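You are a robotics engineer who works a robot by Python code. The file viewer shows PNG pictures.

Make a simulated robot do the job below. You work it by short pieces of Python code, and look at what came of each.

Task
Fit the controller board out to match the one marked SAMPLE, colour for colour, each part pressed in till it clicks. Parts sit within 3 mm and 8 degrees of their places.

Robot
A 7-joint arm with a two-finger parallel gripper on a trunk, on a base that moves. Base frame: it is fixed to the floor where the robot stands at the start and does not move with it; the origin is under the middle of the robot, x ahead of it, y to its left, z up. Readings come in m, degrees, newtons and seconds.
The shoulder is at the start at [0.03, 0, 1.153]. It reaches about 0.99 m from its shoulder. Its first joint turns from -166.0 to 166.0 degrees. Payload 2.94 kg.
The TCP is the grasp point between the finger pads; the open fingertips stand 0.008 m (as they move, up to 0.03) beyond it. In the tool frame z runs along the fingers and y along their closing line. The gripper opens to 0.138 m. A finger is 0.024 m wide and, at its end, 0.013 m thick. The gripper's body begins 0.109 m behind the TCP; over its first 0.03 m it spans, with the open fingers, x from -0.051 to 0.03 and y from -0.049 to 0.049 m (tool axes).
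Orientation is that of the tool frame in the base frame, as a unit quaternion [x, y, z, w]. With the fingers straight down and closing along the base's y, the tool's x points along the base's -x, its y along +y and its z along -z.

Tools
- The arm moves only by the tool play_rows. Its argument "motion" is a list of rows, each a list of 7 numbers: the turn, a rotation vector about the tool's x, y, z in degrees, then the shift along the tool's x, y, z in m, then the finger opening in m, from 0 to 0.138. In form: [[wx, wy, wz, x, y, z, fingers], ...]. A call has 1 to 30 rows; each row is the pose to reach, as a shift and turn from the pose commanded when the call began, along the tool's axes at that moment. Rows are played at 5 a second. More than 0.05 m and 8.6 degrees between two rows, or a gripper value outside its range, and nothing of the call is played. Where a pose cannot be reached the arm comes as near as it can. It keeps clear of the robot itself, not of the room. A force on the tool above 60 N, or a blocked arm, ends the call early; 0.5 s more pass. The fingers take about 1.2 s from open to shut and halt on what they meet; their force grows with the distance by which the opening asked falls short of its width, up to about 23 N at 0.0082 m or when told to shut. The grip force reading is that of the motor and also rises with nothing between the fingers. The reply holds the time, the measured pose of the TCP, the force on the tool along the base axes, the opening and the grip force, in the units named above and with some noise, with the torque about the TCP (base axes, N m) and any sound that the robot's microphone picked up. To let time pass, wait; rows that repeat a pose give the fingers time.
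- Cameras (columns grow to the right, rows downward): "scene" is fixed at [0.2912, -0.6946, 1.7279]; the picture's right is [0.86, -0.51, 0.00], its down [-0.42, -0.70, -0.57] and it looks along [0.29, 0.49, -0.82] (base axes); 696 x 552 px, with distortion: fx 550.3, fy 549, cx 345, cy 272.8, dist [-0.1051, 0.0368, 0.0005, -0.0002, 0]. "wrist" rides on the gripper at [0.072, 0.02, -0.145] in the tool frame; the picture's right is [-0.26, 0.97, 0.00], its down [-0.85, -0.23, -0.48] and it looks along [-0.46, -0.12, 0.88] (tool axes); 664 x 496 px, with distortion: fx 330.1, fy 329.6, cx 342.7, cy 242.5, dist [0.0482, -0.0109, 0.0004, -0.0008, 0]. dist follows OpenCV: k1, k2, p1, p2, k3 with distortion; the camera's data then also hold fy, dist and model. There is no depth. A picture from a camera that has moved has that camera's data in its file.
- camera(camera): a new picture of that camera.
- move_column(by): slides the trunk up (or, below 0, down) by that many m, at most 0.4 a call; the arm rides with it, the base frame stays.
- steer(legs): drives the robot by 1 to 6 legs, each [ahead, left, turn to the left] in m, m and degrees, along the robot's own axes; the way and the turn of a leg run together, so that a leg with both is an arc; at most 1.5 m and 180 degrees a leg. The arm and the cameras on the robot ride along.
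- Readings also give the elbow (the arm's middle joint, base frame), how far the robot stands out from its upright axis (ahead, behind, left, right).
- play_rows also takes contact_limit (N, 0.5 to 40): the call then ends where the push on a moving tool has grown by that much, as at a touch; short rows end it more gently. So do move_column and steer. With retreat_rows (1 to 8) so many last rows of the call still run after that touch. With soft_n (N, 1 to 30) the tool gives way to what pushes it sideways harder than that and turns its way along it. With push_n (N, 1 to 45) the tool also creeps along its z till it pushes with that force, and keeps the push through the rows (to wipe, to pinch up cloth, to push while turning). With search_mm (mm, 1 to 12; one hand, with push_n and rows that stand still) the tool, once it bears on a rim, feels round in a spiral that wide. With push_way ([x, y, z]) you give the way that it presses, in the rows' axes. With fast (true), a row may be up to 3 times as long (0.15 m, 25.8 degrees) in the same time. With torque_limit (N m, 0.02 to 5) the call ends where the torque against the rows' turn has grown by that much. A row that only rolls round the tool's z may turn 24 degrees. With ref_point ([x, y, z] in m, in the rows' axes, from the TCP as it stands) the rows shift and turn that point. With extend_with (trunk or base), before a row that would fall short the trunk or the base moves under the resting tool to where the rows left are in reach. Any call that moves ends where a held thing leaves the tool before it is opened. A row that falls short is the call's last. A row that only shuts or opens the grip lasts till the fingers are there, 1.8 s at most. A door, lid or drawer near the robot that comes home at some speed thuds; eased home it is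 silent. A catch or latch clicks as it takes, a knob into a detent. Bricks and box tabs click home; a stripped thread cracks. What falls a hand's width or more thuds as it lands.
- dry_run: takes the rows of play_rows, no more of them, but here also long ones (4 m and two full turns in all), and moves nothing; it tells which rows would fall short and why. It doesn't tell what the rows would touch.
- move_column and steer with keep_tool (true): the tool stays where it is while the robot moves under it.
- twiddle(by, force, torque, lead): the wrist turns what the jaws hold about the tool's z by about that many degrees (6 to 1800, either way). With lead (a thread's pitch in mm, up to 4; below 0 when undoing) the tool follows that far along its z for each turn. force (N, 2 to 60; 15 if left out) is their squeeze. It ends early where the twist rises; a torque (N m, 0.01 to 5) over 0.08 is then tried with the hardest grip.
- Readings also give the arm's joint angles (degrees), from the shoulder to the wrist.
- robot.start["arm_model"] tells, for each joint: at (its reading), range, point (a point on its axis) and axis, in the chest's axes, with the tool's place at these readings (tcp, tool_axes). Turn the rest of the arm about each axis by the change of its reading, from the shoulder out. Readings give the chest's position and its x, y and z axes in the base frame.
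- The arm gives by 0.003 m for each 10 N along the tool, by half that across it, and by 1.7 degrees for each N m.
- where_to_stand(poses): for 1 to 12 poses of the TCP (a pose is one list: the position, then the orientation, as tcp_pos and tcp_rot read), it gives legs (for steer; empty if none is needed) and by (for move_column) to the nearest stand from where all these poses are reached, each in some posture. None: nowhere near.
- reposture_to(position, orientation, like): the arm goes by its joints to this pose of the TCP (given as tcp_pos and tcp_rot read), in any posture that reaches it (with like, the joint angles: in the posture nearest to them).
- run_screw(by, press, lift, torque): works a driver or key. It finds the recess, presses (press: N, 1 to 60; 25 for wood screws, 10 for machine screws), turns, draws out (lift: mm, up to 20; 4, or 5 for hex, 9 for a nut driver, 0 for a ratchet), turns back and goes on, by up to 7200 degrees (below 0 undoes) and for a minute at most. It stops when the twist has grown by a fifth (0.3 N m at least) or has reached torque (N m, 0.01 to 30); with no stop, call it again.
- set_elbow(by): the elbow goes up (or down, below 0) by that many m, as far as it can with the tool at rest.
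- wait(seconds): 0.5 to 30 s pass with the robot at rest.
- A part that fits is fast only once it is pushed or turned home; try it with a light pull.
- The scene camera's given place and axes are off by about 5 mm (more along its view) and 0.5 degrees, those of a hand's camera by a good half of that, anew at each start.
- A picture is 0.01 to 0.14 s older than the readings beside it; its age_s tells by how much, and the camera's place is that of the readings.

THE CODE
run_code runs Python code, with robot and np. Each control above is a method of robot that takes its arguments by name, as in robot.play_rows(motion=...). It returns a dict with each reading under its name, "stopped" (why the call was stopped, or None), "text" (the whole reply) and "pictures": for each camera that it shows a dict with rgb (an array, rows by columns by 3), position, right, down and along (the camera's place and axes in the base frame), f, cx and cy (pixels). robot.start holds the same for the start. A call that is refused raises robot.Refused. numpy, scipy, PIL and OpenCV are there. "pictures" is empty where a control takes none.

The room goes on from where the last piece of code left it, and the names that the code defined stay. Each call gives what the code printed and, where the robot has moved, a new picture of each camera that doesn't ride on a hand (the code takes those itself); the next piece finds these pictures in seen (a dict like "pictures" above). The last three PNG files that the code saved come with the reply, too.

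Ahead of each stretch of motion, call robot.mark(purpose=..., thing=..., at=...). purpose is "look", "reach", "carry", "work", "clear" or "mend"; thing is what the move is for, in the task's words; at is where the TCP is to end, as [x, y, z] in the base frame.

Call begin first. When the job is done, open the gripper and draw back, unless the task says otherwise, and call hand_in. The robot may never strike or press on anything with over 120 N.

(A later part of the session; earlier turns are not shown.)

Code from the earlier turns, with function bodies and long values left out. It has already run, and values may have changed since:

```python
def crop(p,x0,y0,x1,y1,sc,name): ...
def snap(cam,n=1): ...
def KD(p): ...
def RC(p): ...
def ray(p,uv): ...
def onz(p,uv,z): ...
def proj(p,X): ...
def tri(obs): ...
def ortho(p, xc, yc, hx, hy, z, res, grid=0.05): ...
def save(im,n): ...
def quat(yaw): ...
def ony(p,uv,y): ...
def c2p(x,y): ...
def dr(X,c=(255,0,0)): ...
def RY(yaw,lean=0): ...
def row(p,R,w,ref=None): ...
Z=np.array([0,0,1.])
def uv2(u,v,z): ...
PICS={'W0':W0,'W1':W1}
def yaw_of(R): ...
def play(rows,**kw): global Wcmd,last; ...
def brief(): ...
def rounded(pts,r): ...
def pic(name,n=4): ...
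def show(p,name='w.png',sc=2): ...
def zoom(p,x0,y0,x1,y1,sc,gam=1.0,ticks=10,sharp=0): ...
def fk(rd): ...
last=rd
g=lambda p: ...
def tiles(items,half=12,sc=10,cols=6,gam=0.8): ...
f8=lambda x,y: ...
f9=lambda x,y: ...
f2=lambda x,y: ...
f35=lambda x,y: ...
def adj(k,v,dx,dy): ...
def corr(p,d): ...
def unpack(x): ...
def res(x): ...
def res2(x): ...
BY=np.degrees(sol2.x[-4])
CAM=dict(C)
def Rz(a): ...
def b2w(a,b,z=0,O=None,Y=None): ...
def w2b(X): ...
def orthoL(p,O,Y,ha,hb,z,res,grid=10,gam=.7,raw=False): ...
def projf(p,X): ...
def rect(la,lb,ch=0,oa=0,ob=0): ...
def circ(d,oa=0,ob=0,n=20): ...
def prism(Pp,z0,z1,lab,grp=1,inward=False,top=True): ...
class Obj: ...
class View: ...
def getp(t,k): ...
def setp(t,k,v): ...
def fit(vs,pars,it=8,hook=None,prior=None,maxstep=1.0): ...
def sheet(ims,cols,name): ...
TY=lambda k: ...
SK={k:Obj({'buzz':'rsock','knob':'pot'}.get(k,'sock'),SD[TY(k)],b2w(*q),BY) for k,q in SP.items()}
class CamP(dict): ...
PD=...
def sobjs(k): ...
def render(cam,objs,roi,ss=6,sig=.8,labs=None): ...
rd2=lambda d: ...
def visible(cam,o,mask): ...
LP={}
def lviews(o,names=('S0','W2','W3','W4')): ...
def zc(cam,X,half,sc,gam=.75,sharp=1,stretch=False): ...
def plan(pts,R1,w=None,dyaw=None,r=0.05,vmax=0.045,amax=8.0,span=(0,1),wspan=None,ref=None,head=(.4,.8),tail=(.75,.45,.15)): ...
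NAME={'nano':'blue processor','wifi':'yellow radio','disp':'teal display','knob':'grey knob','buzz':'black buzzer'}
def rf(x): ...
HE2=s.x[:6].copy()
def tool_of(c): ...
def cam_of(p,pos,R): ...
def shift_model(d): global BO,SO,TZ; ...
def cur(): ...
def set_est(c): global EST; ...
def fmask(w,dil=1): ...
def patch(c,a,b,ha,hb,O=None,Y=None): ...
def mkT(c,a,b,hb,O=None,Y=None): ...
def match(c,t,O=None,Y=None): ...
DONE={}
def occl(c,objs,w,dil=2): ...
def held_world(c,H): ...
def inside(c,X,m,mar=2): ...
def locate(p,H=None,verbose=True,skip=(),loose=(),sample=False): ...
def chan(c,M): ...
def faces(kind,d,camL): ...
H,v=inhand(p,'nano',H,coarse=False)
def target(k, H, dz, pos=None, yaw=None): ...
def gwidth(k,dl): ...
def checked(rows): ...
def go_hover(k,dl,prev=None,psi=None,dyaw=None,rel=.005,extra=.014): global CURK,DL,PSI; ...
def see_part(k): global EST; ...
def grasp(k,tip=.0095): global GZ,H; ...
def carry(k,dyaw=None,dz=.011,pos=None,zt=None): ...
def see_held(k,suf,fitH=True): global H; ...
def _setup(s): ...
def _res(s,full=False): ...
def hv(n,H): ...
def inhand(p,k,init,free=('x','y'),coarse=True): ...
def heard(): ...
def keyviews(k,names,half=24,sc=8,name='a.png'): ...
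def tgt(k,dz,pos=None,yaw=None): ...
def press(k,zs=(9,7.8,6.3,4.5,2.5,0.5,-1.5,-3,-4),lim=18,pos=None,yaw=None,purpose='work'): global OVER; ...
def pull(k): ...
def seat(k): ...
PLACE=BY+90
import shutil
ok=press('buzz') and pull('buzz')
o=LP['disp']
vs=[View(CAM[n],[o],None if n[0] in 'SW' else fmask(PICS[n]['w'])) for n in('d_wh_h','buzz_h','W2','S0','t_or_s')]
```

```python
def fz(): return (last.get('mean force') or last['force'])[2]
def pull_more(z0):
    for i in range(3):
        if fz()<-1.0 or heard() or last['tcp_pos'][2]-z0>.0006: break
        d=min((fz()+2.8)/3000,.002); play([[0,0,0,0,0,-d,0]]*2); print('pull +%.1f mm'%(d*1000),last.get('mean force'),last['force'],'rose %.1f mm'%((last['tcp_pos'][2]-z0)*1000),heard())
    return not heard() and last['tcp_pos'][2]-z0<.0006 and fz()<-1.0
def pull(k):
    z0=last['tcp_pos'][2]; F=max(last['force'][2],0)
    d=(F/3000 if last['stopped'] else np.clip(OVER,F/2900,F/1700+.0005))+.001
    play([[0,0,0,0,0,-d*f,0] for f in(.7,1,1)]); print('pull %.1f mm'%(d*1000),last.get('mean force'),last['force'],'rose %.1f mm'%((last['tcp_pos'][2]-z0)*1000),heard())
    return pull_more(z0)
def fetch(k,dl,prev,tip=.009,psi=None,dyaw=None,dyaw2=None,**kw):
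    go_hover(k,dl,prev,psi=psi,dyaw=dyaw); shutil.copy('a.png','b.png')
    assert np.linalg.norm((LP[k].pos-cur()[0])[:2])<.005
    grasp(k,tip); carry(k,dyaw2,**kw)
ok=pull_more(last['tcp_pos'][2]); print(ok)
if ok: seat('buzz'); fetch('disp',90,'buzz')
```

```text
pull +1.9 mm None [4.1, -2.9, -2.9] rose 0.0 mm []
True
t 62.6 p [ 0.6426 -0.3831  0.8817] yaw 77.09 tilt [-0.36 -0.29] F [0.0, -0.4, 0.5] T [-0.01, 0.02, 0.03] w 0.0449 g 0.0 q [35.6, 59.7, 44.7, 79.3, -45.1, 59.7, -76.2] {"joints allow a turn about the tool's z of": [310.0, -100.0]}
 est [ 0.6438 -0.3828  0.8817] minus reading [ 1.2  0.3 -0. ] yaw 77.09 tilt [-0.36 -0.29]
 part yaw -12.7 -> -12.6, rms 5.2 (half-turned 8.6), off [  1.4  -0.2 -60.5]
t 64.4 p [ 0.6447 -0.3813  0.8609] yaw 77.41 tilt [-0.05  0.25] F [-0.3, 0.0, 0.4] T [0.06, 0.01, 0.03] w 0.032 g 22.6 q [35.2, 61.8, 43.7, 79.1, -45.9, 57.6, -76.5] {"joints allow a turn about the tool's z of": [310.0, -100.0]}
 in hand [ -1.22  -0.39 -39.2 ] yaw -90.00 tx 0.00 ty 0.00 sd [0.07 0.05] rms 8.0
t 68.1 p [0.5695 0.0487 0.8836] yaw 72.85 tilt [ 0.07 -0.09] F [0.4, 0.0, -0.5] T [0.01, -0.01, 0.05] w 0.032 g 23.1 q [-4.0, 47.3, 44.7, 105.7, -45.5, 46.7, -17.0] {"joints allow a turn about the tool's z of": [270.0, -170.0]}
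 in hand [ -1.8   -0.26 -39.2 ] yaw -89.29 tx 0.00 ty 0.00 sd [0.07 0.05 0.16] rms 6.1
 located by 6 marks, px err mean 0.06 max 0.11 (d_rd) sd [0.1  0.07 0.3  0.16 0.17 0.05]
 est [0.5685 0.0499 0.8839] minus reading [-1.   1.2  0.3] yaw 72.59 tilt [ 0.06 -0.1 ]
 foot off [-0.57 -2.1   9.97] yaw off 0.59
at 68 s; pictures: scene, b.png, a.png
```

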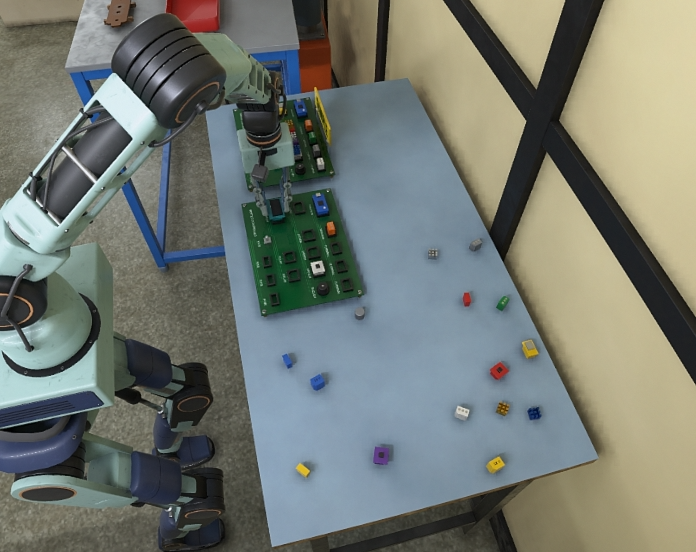

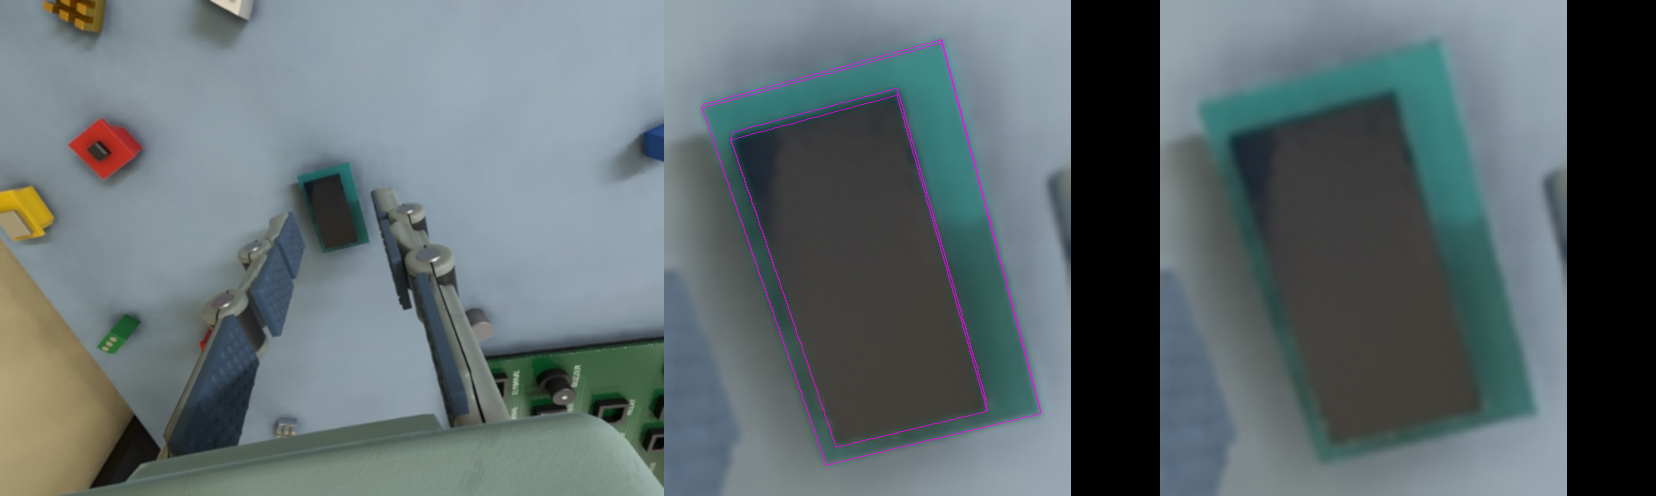

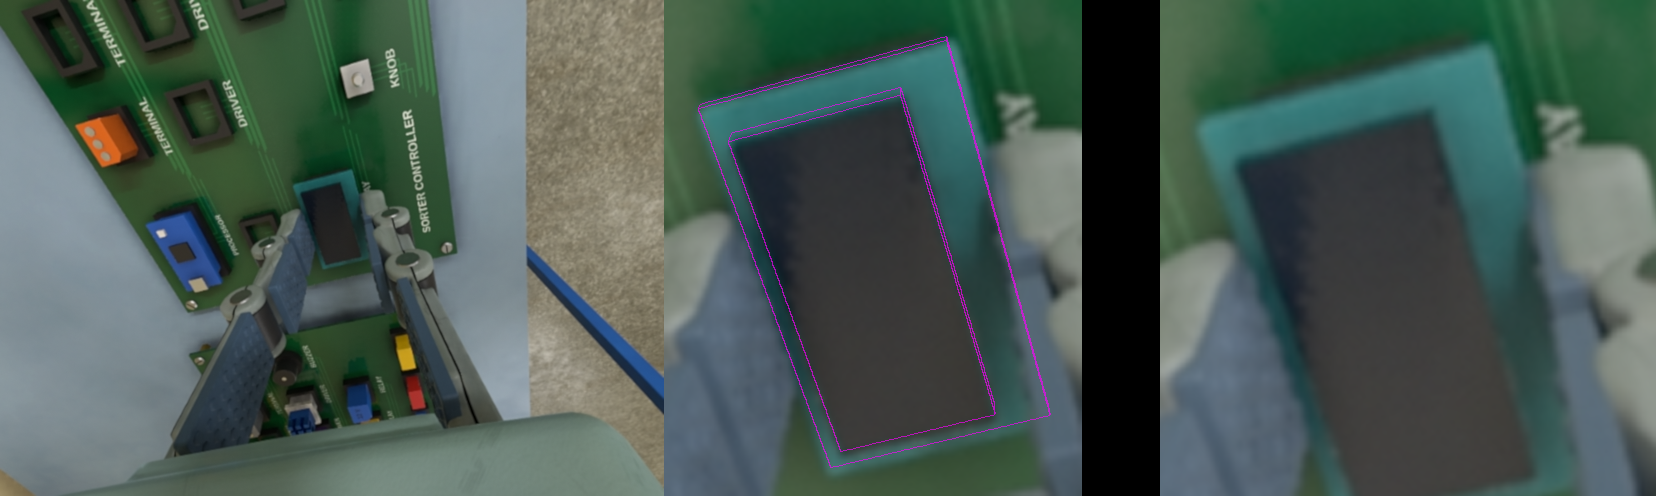

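```python
PD['disp'].update(pa=32,pb=54,ca=22,cb=46,oa=2,cz=2.5); H.yaw=-90; H.pos[0]=-.0012
o=LP['disp']; vs=[hv('disp_g',H),hv('disp_s',H),View(CAM['disp_h'],[o],fmask(.045))]
print(fit(vs,[(H,'x'),(H,'y'),(H,'yaw'),(o,'x'),(o,'y')]+[(o.d,q) for q in('pa','pb','ca','cb','oa')],8,prior=dict(yaw=.3)))
sheet([v.pic(500) for v in vs],3,'a.png'); print(w2b(held_world(CAM['disp_s'],H).pos))
```

```text
(array([  -1.3301,    0.2876,  -89.0545,  645.1066, -382.9162,   31.0017,   52.5948,   22.7604,   45.6762,    2.3758]), array([0.0529, 0.0719, 0.1464, 0.0838, 0.0806, 0.0822, 0.084 , 0.0903, 0.1551, 0.0833]))
[-31.1159  90.368    9.9704]
at 68 s; pictures: a.png
```

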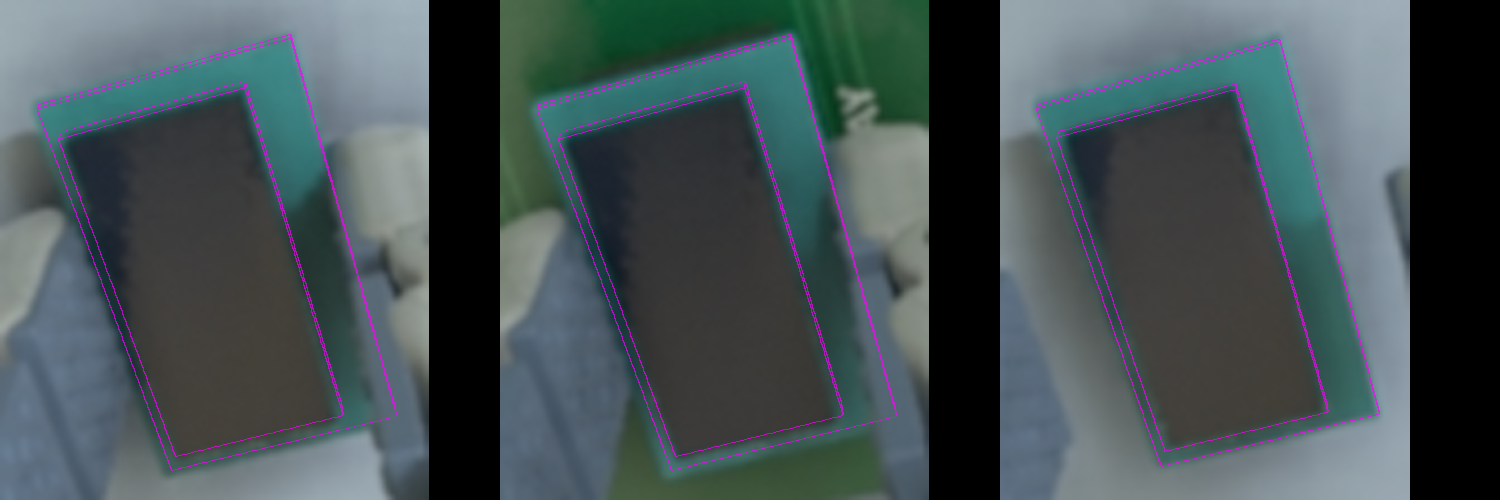

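```python
PD['disp'].update(pa=32,pb=54,ca=22,cb=46,oa=2,cz=2.2,pt=1.4); H.yaw=-90; H.pos[:2]=[-.0009,-.00025]
vs=[hv('disp_g',H),hv('disp_s',H)]; print(fit(vs,[(H,'x'),(H.d,'pb'),(H.d,'cb')],6))
sheet([v.pic(750) for v in vs],2,'a.png')
```

```text
(array([-1.0917, 53.2093, 45.3876]), array([0.0463, 0.0991, 0.1666]))
at 68 s; pictures: a.png
```

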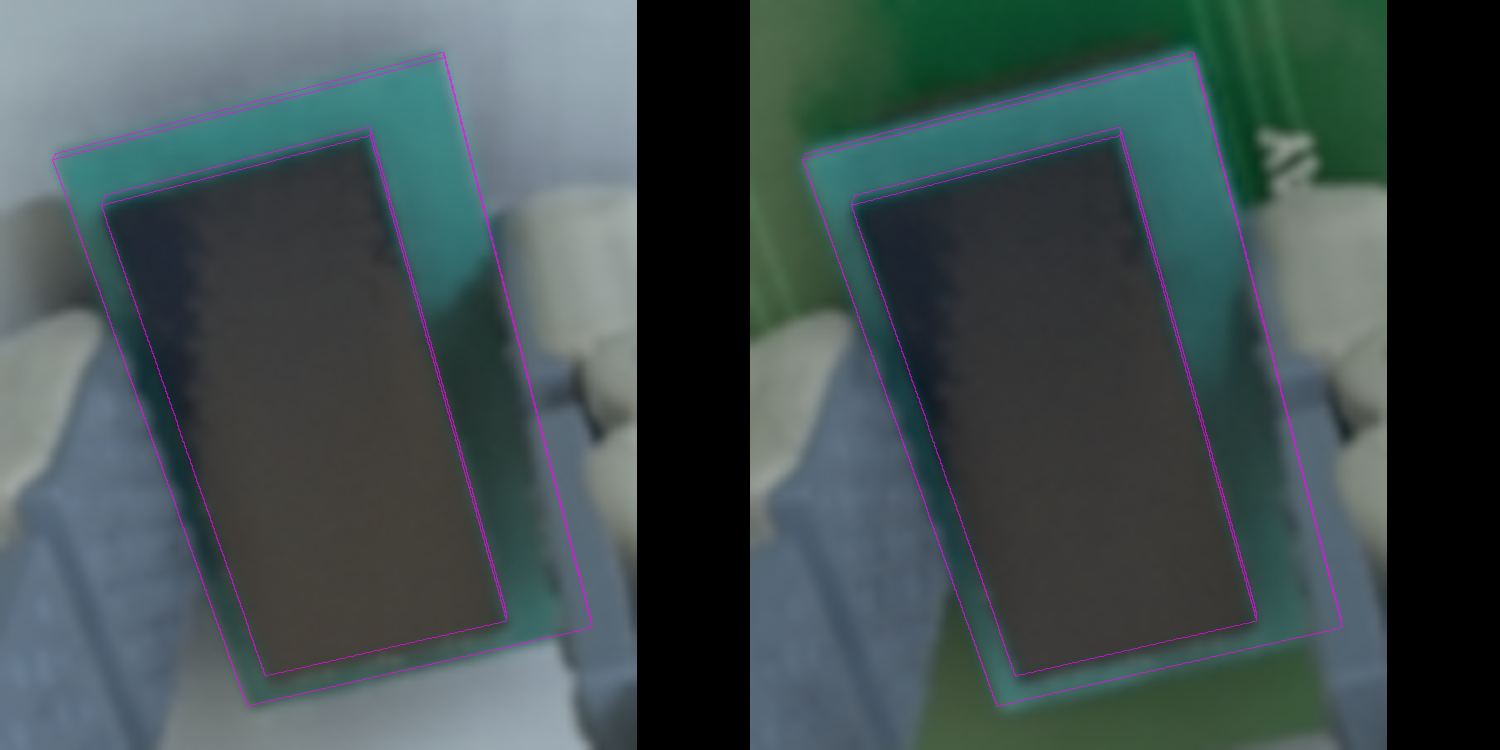

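```python
PD['disp'].update(pb=54,cb=46); H.pos[0]=-.0009
ok=press('disp') and pull('disp'); print(ok)
keyviews('d_rd',['disp_h','W2','W3','S0'],name='b.png')
for n in('W0','W1'): 
    CAM[n]=corr(PICS[n],HE2)
keyviews('d_pu',['W0','W2','S0'],name='c.png')
```

```text
t 70.0 p [0.5708 0.0515 0.8746] yaw 72.85 tilt [0. 0.] F [-1.1, -0.3, 10.8] T [0.07, 0.08, 0.03] w 0.032 g 22.9 q [-4.8, 48.6, 43.8, 105.1, -46.2, 45.9, -16.7] {"joints allow a turn about the tool's z of": [270.0, -170.0], 'heard': 'snap'}
 in hand [ -0.83  -0.2  -39.2 ] yaw -89.51 tx 0.00 ty 0.00 sd [0.05 0.05 0.13] rms 6.6
 located by 6 marks, px err mean 0.09 max 0.18 (d_rd) sd [0.09 0.06 0.28 0.15 0.17 0.05]
 est [0.5698 0.0509 0.8743] minus reading [-1.  -0.6 -0.3] yaw 72.57 tilt [0.   0.04]
 foot off [0.27 0.25 0.36] yaw off 0.35
 over-travel 4.4 mm
pull 5.4 mm None [0.3, 0.5, -2.9] rose 0.0 mm []
True
d_rd disp_h [(5.65, 94.2), (6.68, 274.3)]
d_rd W2 [(3.61, 93.9), (4.53, 273.7)]
d_rd W3 [(3.55, 94.8), (4.33, 275.3)]
d_rd S0 [(4.43, 94.8), (4.74, 275.2)]
d_pu W0 [(3.36, -37.0), (3.51, 144.0)]
d_pu W2 [(3.57, -38.1), (3.6, 141.6)]
d_pu S0 [(4.01, -38.3), (3.68, 140.9)]
at 71 s; pictures: scene, a.png, b.png, c.png
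```

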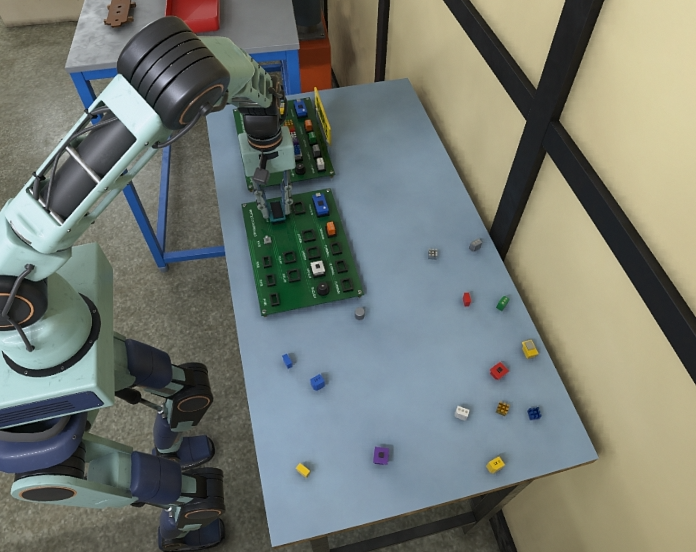

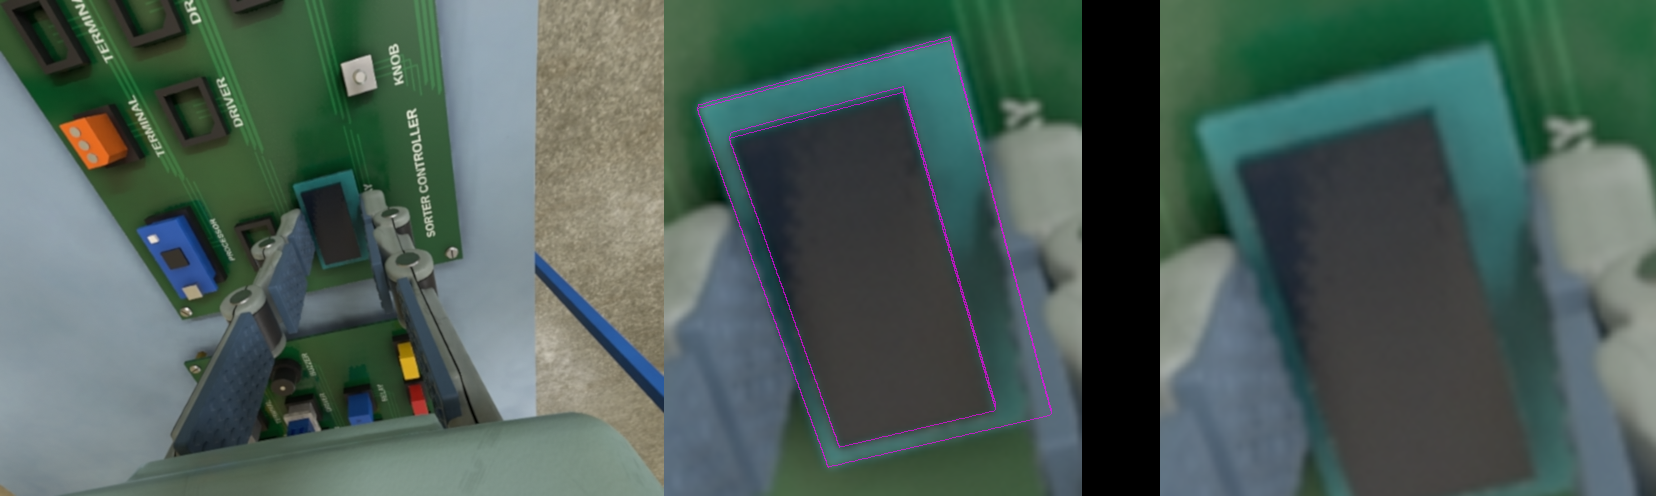

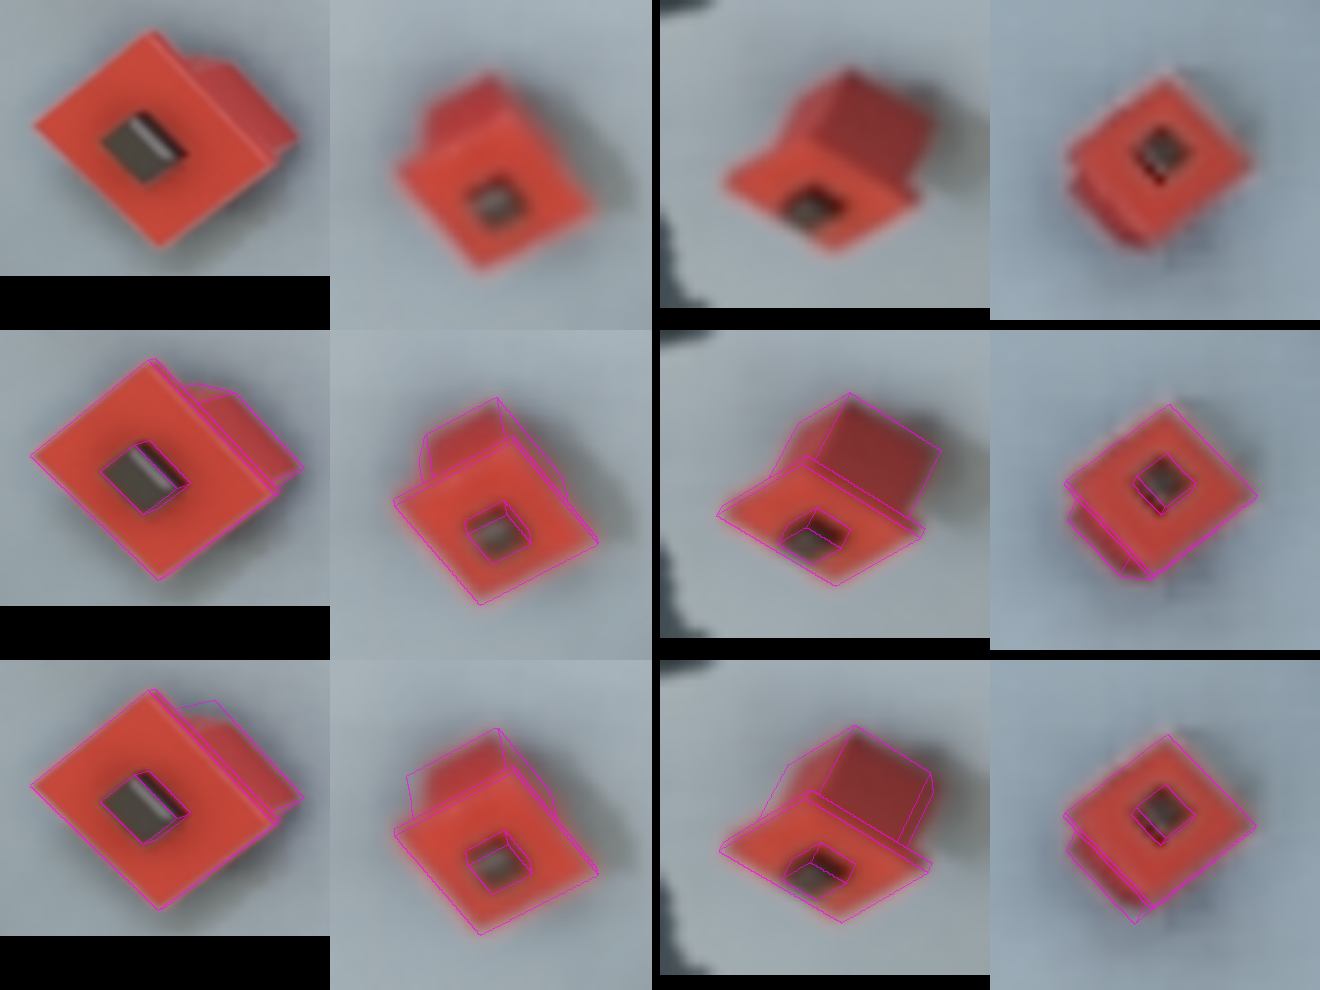

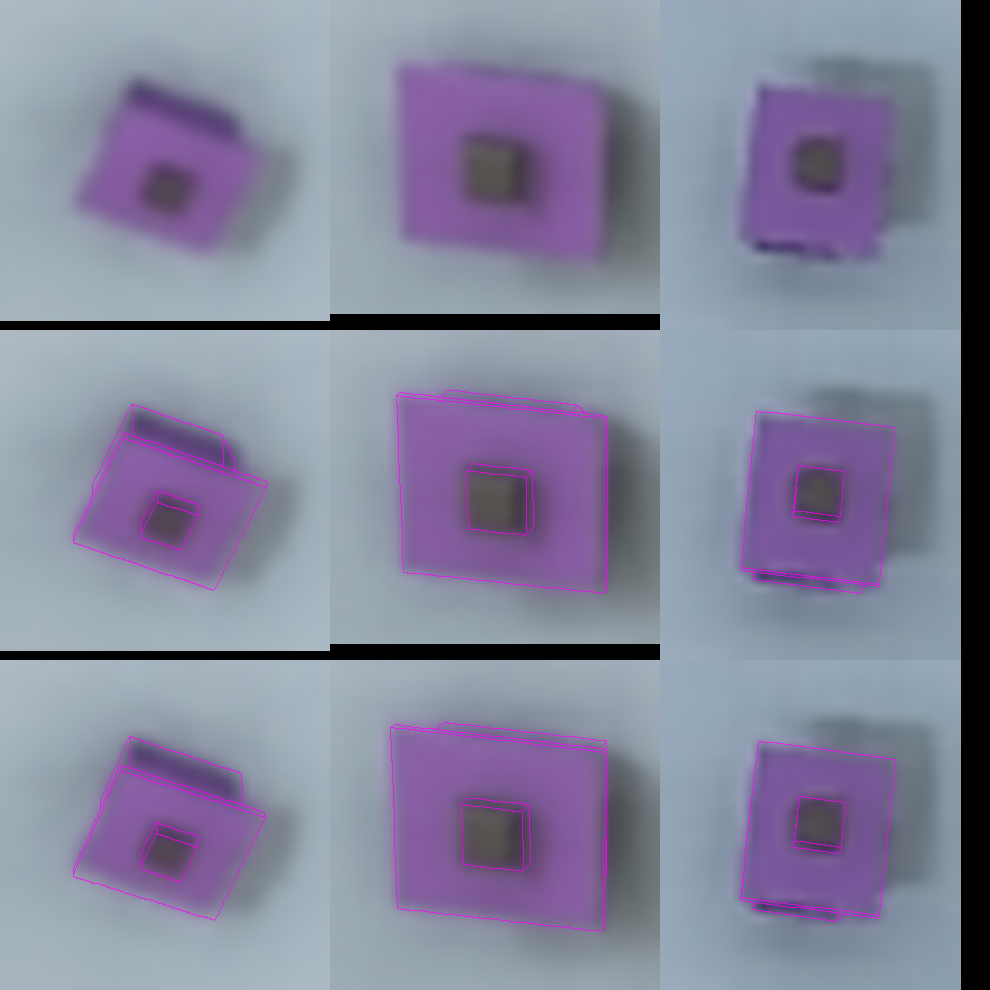

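```python
seat('disp'); PLACE=BY+90
fetch('knob',0,'disp',tip=.005,psi=PLACE,dz=.024)
```

```text
t 74.4 p [ 0.5936 -0.2444  0.8807] yaw 72.85 tilt [ 0.16 -0.02] F [-0.1, 0.0, -0.9] T [-0.02, 0.01, -0.03] w 0.0337 g 0.1 q [31.2, 49.1, 45.4, 103.7, -46.7, 47.7, -52.0] {"joints allow a turn about the tool's z of": [310.0, -130.0]}
 est [ 0.593  -0.2438  0.8807] minus reading [-0.6  0.6  0. ] yaw 72.85 tilt [ 0.16 -0.02]
 part yaw 0.0 -> 0.0, rms 3.7 (half-turned 3.7), off [  1.4  -0.6 -59.5]
t 76.1 p [ 0.596  -0.2445  0.8562] yaw 72.75 tilt [-0.11  0.34] F [0.3, 0.2, -0.2] T [0.02, 0.03, -0.01] w 0.0191 g 23.0 q [29.7, 51.9, 43.3, 102.6, -48.1, 46.1, -51.5] {"joints allow a turn about the tool's z of": [310.0, -130.0]}
 in hand [  1.84  -0.05 -34.85] yaw 0.00 tx 0.00 ty 0.00 sd [0.2 0.1] rms 5.7
t 78.7 p [ 0.5192 -0.0053  0.8913] yaw 72.69 tilt [-0.18 -0.14] F [-1.0, 0.4, -0.6] T [0.02, 0.0, -0.02] w 0.0191 g 22.9 q [5.2, 39.9, 46.4, 118.8, -45.3, 41.0, -18.8] {"joints allow a turn about the tool's z of": [280.0, -170.0]}
 in hand [  1.83  -0.05 -34.85] yaw 0.00 tx 0.00 ty 0.00 sd [0.13 0.09] rms 6.8
 located by 17 marks, px err mean 0.17 max 0.43 (t_gy) sd [0.09 0.07 0.29 0.13 0.12 0.04]
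 est [ 0.5188 -0.0066  0.8922] minus reading [-0.4 -1.3  0.9] yaw 72.64 tilt [-0.15 -0.05]
 foot off [-1.59 -0.19 22.68] yaw off 89.92
at 79 s; pictures: scene, b.png, a.png
```

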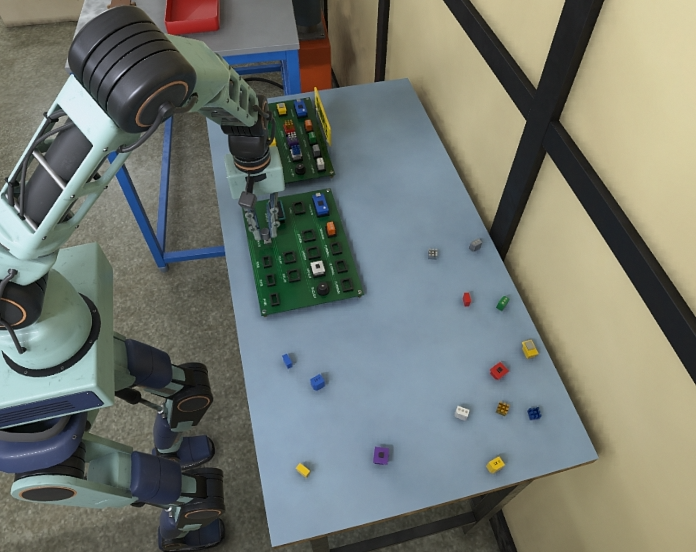

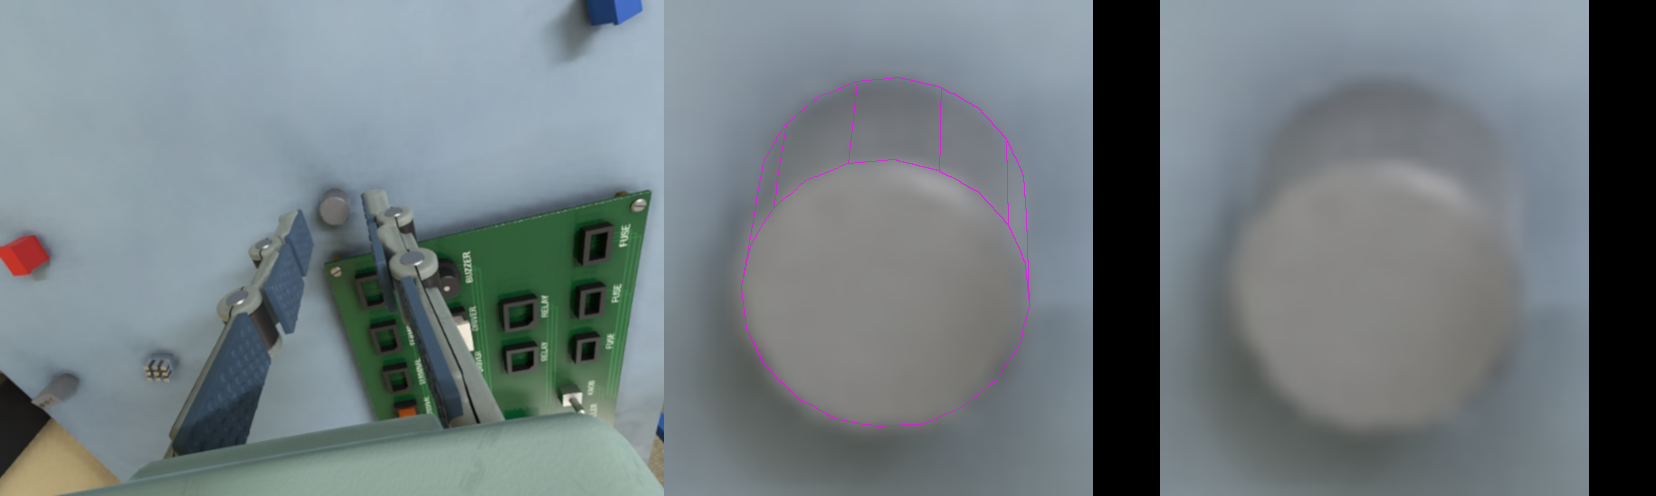

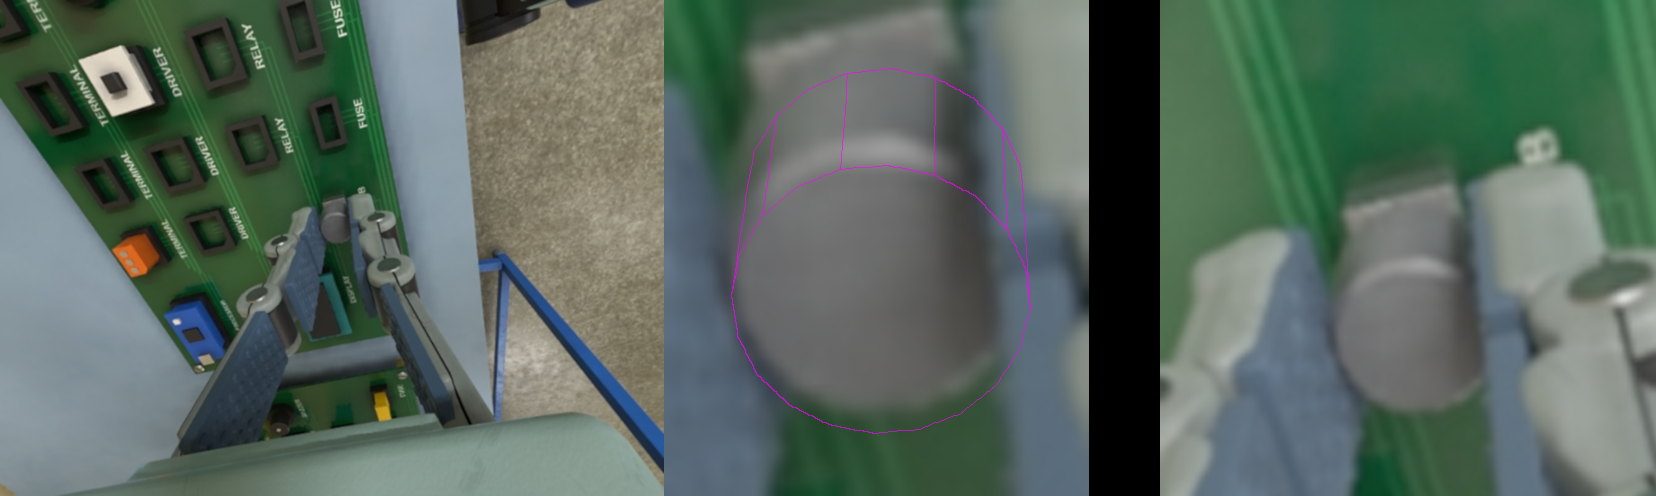

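```python
_faces1=faces
def faces(kind,d,camL):
    if kind=='knob':
        A=circ(d['d']); B=circ(d['d']-2*d['bv']); h=d['h']; F=prism(A,0,h-d['bv'],'b',2,top=False); n=len(A)
        for i in range(n):
            j=(i+1)%n; F.append((np.array([[*A[i],h-d['bv']],[*A[j],h-d['bv']],[*B[j],h],[*B[i],h]]),np.r_[(A[i]+A[j])/d['d'],1],'v%d'%(i//2)))
        return F+[(np.c_[B,np.full(n,h)],Z,'t')]
    return _faces1(kind,d,camL)
PD['knob'].update(d=19,bv=1.0,h=16); H.pos[:2]=[0,-.00025]
vs=[hv('knob_g',H),hv('knob_s',H)]; print(fit(vs,[(H,'x'),(H,'y')],6,prior=dict(y=.05)))
sheet([v.pic(450) for v in vs]+[v.pic(450,False) for v in vs],2,'a.png'); print(w2b(held_world(CAM['knob_s'],H).pos))
```

```text
(array([ 0.6377, -0.2475]), array([0.0596, 0.0442]))
[-61.3997  23.6218  22.6835]
at 79 s; pictures: a.png
```

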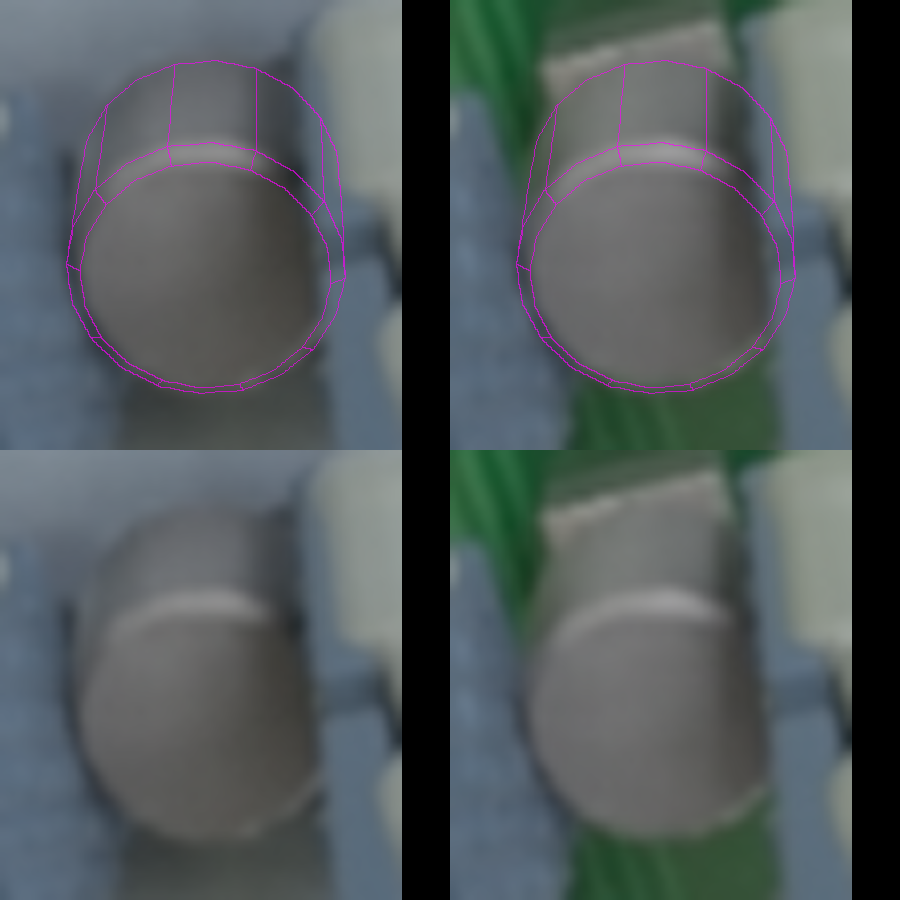

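```python
H.pos[0]=.0005
ok=press('knob',zs=(22,21,19.5,17.5,15,12.5,10,8,6,4.5)) and pull('knob'); print(ok)
```

```text
t 80.9 p [ 0.5224 -0.0053  0.8788] yaw 72.75 tilt [ 0.11 -0.34] F [-2.9, 0.1, 11.7] T [0.03, 0.11, 0.03] w 0.0191 g 22.9 q [3.1, 41.5, 44.1, 118.5, -47.3, 39.4, -17.1] {"joints allow a turn about the tool's z of": [280.0, -170.0], 'heard': 'snap'}
 in hand [  0.59  -0.16 -34.85] yaw 0.00 tx 0.00 ty 0.00 sd [0.08 0.09] rms 5.2
 located by 15 marks, px err mean 0.14 max 0.31 (t_gn) sd [0.09 0.05 0.28 0.12 0.11 0.04]
 est [ 0.5208 -0.0051  0.8782] minus reading [-1.6  0.2 -0.6] yaw 72.70 tilt [ 0.15 -0.26]
 foot off [0.17 0.47 8.65] yaw off 89.98
 over-travel 4.2 mm
pull 5.2 mm None [-2.2, 3.0, -5.7] rose 0.0 mm []
True
at 82 s; pictures: scene, a.png
```

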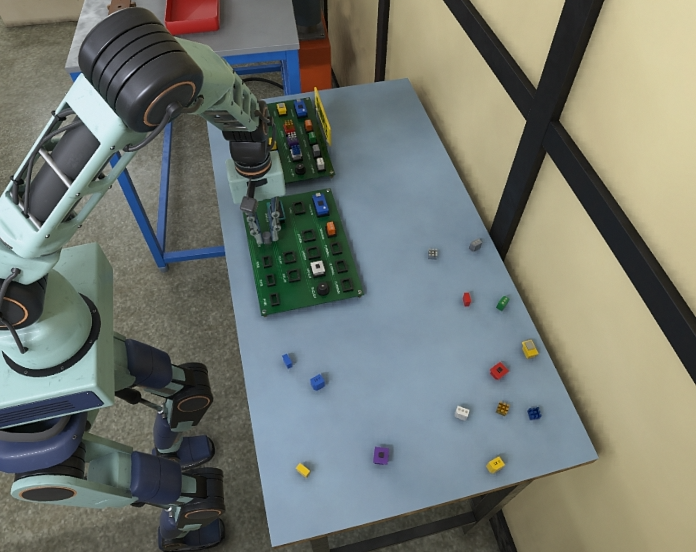

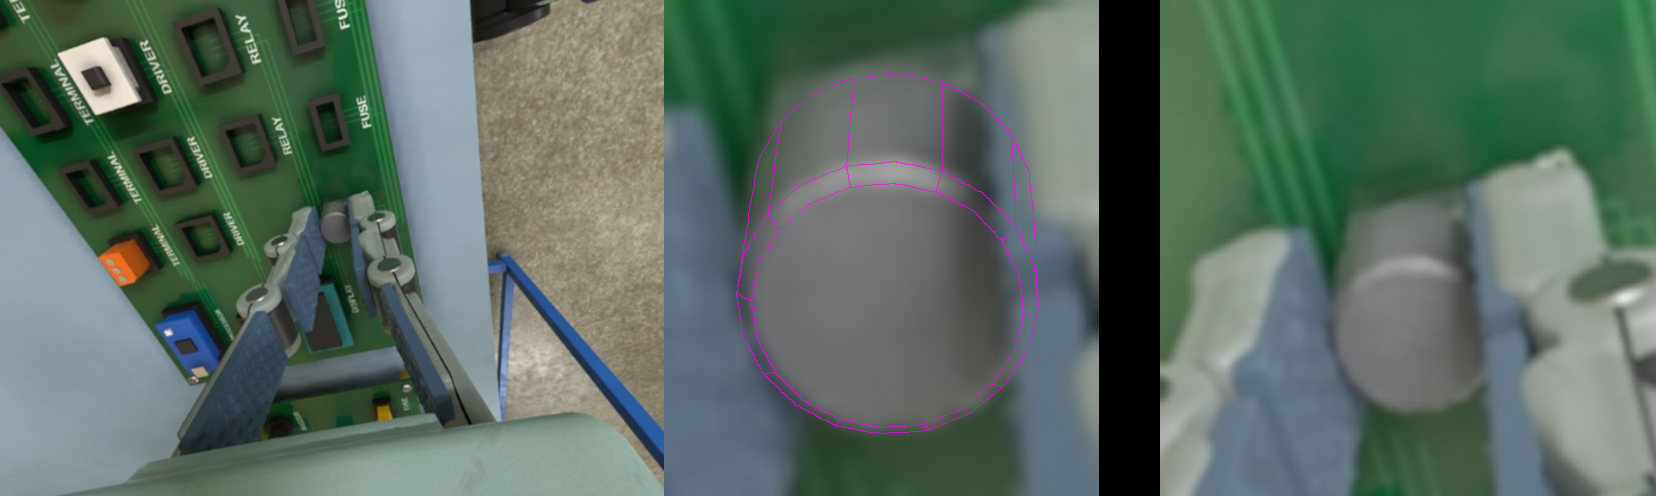

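```python
def pull(k):
    z0=last['tcp_pos'][2]; F=max(last['force'][2],0)
    d=(F/3000 if last['stopped'] else (np.clip(OVER,F/3300,F/1700+.0005)*2+F/2800)/3)+.0009
    play([[0,0,0,0,0,-d*f,0] for f in(.7,1,1)]); print('pull %.1f mm'%(d*1000),last.get('mean force'),last['force'],'rose %.1f mm'%((last['tcp_pos'][2]-z0)*1000),heard())
    return pull_more(z0)
seat('knob'); fetch('r_bl',0,'knob',tip=.011)
```

```text
t 85.6 p [ 0.455  -0.3271  0.8878] yaw 87.73 tilt [-0.16  0.  ] F [0.2, -0.6, -0.2] T [-0.03, 0.03, -0.02] w 0.0329 g 0.0 q [55.7, 39.9, 49.4, 123.0, -49.3, 40.0, -77.0] {"joints allow a turn about the tool's z of": [350.0, -110.0]}
 est [ 0.4545 -0.329   0.8878] minus reading [-0.5 -1.9  0. ] yaw 87.73 tilt [-0.16  0.  ]
 part yaw 88.3 -> 90.4, rms 2.5 (half-turned 4.7), off [  1.8   0.7 -66.6]
t 87.5 p [ 0.4556 -0.3271  0.8604] yaw 90.40 tilt [0.32 0.  ] F [-0.5, 0.1, 0.5] T [-0.01, -0.02, -0.01] w 0.02 g 22.8 q [53.1, 42.8, 45.8, 123.2, -53.9, 36.7, -76.2] {"joints allow a turn about the tool's z of": [350.0, -110.0]}
 in hand [  0.05  -0.01 -39.95] yaw 0.00 tx 0.00 ty 0.00 sd [0.1  0.12] rms 3.6
t 91.3 p [ 0.5283 -0.1082  0.8858] yaw -16.68 tilt [-0.11  0.02] F [1.2, 0.4, -0.3] T [-0.02, -0.01, -0.03] w 0.02 g 23.3 q [4.8, 33.1, 27.6, 120.6, -27.8, 32.6, 42.4] {"joints allow a turn about the tool's z of": [210.0, -250.0]}
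 in hand [ -0.13  -0.01 -39.95] yaw -0.03 tx 0.00 ty 0.00 sd [0.08 0.09 0.28] rms 5.0
 located by 17 marks, px err mean 0.09 max 0.36 (d_rd) sd [0.06 0.05 0.19 0.09 0.08 0.03]
 est [ 0.5266 -0.1092  0.8862] minus reading [-1.7 -1.   0.4] yaw -16.80 tilt [-0.08  0.02]
 foot off [ 0.18 -0.68 11.57] yaw off 0.45
at 91 s; pictures: scene, b.png, a.png
```

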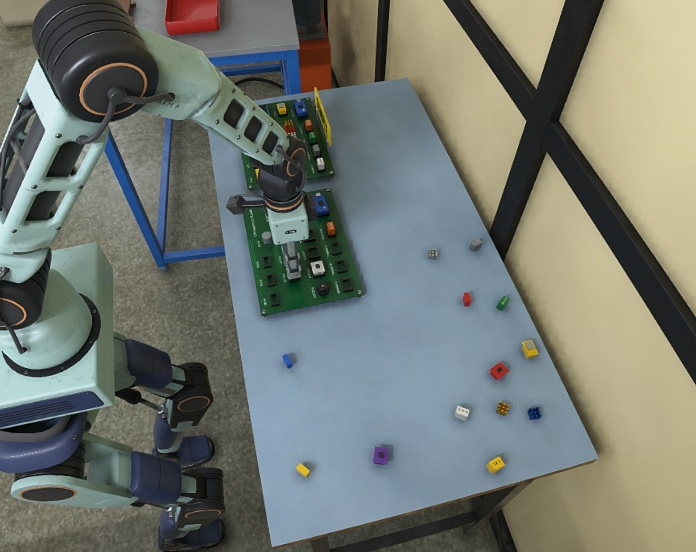

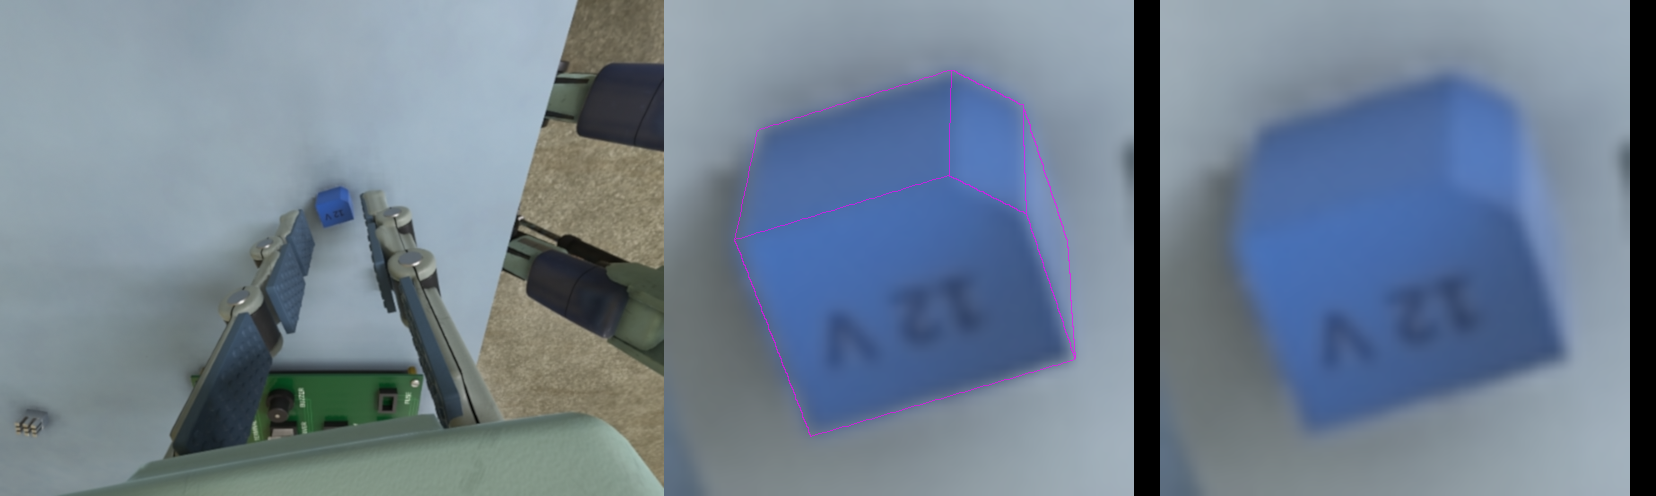

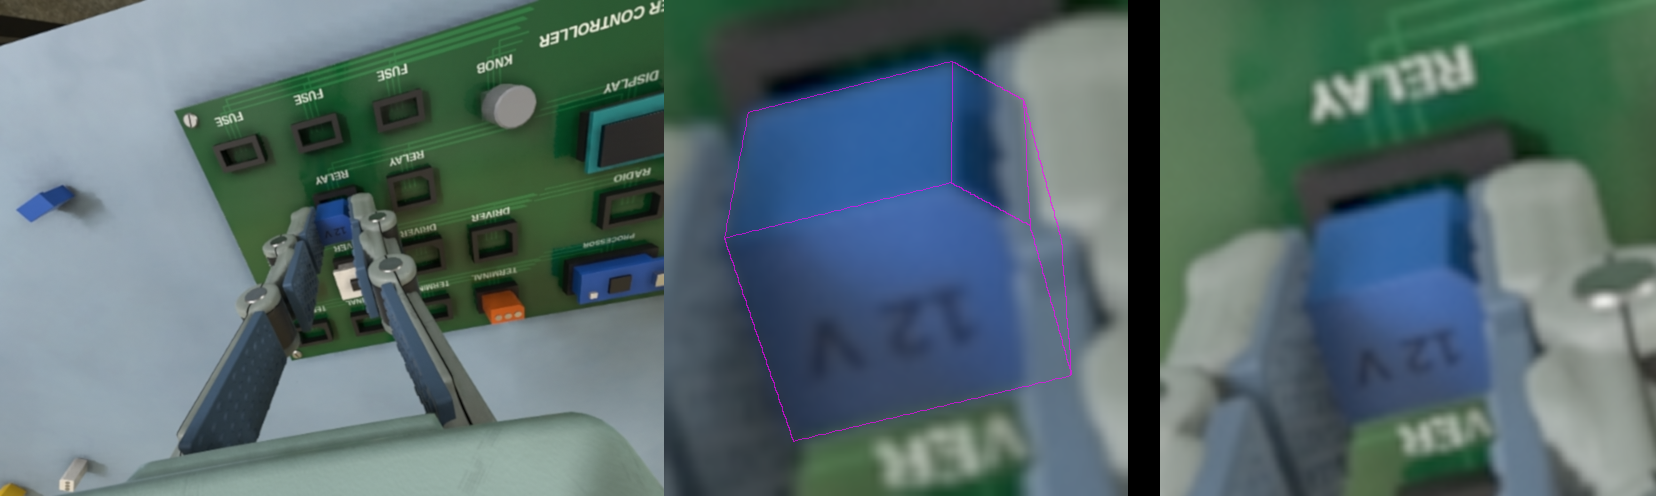

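```python
H.pos[1]=-.0002
ok=press('r_bl') and pull('r_bl'); print(ok)
o=LP['f_bl']; vs=[View(CAM[n],[o]) for n in('r_bl_s','buzz_h','W3','S0')]; o2=LP['f_rd']; vs+=[View(CAM[n],[o2]) for n in('d_wh_h','knob_h','buzz_h','S0')]
print(fit(vs,[(q,a) for q in(o,o2) for a in('x','y','yaw')]+[(o.d,q) for q in o.d],8))
if ok: seat('r_bl'); fetch('f_bl',0,'r_bl',tip=.009)
```

```text
t 93.2 p [ 0.5275 -0.1074  0.8744] yaw -17.14 tilt [0. 0.] F [-0.4, 0.2, 7.2] T [-0.02, 0.05, -0.03] w 0.02 g 22.3 q [3.3, 34.5, 26.0, 120.5, -28.9, 31.1, 43.9] {"joints allow a turn about the tool's z of": [210.0, -250.0], 'heard': 'snap'}
 in hand [  0.73  -0.06 -39.95] yaw -0.02 tx 0.00 ty 0.00 sd [0.11 0.1  0.28] rms 4.3
 located by 14 marks, px err mean 0.10 max 0.38 (d_rd) sd [0.05 0.05 0.18 0.11 0.09 0.03]
 est [ 0.5267 -0.1086  0.8751] minus reading [-0.8 -1.2  0.7] yaw -17.24 tilt [ 0.01 -0.14]
 foot off [ 1.03 -0.19  0.41] yaw off 0.03
 over-travel 4.4 mm
pull 4.7 mm None [1.1, 1.9, -2.3] rose 0.0 mm []
True
(array([ 430.3864, -264.2392,   -1.4386,  787.2414, -324.886 ,  -26.0504,    8.9528,   19.494 ,   19.1557]), array([0.0342, 0.0633, 0.2382, 0.0631, 0.0476, 0.3603, 0.0558, 0.0649, 0.0546]))
t 96.9 p [ 0.4302 -0.2659  0.8829] yaw -1.15 tilt [0.23 0.57] F [0.2, -0.2, -0.2] T [0.01, 0.02, -0.05] w 0.0334 g 0.1 q [34.5, 27.8, 29.2, 132.8, -30.4, 25.6, 3.7] {"joints allow a turn about the tool's z of": [260.0, -210.0]}
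 est [ 0.4299 -0.2666  0.8829] minus reading [-0.3 -0.7  0. ] yaw -1.15 tilt [0.23 0.57]
 part yaw -1.4 -> -0.9, rms 3.6 (half-turned 3.6), off [  0.5   2.3 -61.7]
t 98.8 p [ 0.4325 -0.2639  0.8576] yaw -1.15 tilt [-0.35 -0.45] F [0.4, -0.9, -0.2] T [-0.04, -0.04, 0.01] w 0.0208 g 22.4 q [28.2, 31.1, 23.6, 132.6, -34.7, 22.2, 9.1] {"joints allow a turn about the tool's z of": [260.0, -210.0]}
 in hand [ -1.09  -0.06 -37.55] yaw 0.00 tx 0.00 ty 0.00 sd [0.14 0.14] rms 5.3
t 101.4 p [ 0.4946 -0.0492  0.8854] yaw -17.14 tilt [ 0.23 -0.03] F [-0.6, -0.4, -0.1] T [0.02, 0.02, -0.02] w 0.0208 g 22.7 q [-4.3, 30.6, 26.9, 125.7, -27.9, 29.3, 52.7] {"joints allow a turn about the tool's z of": [200.0, -260.0]}
 in hand [ -1.3   -0.13 -37.55] yaw -0.02 tx 0.00 ty 0.00 sd [0.11 0.13 0.29] rms 4.7
 located by 9 marks, px err mean 0.07 max 0.14 (f_ye) sd [0.08 0.09 0.15 0.1  0.1  0.05]
 est [ 0.4946 -0.0491  0.8851] minus reading [ 0.   0.1 -0.3] yaw -17.27 tilt [0.16 0.01]
 foot off [-3.24  1.14 12.86] yaw off -0.01
at 101 s; pictures: scene, b.png, a.png
```

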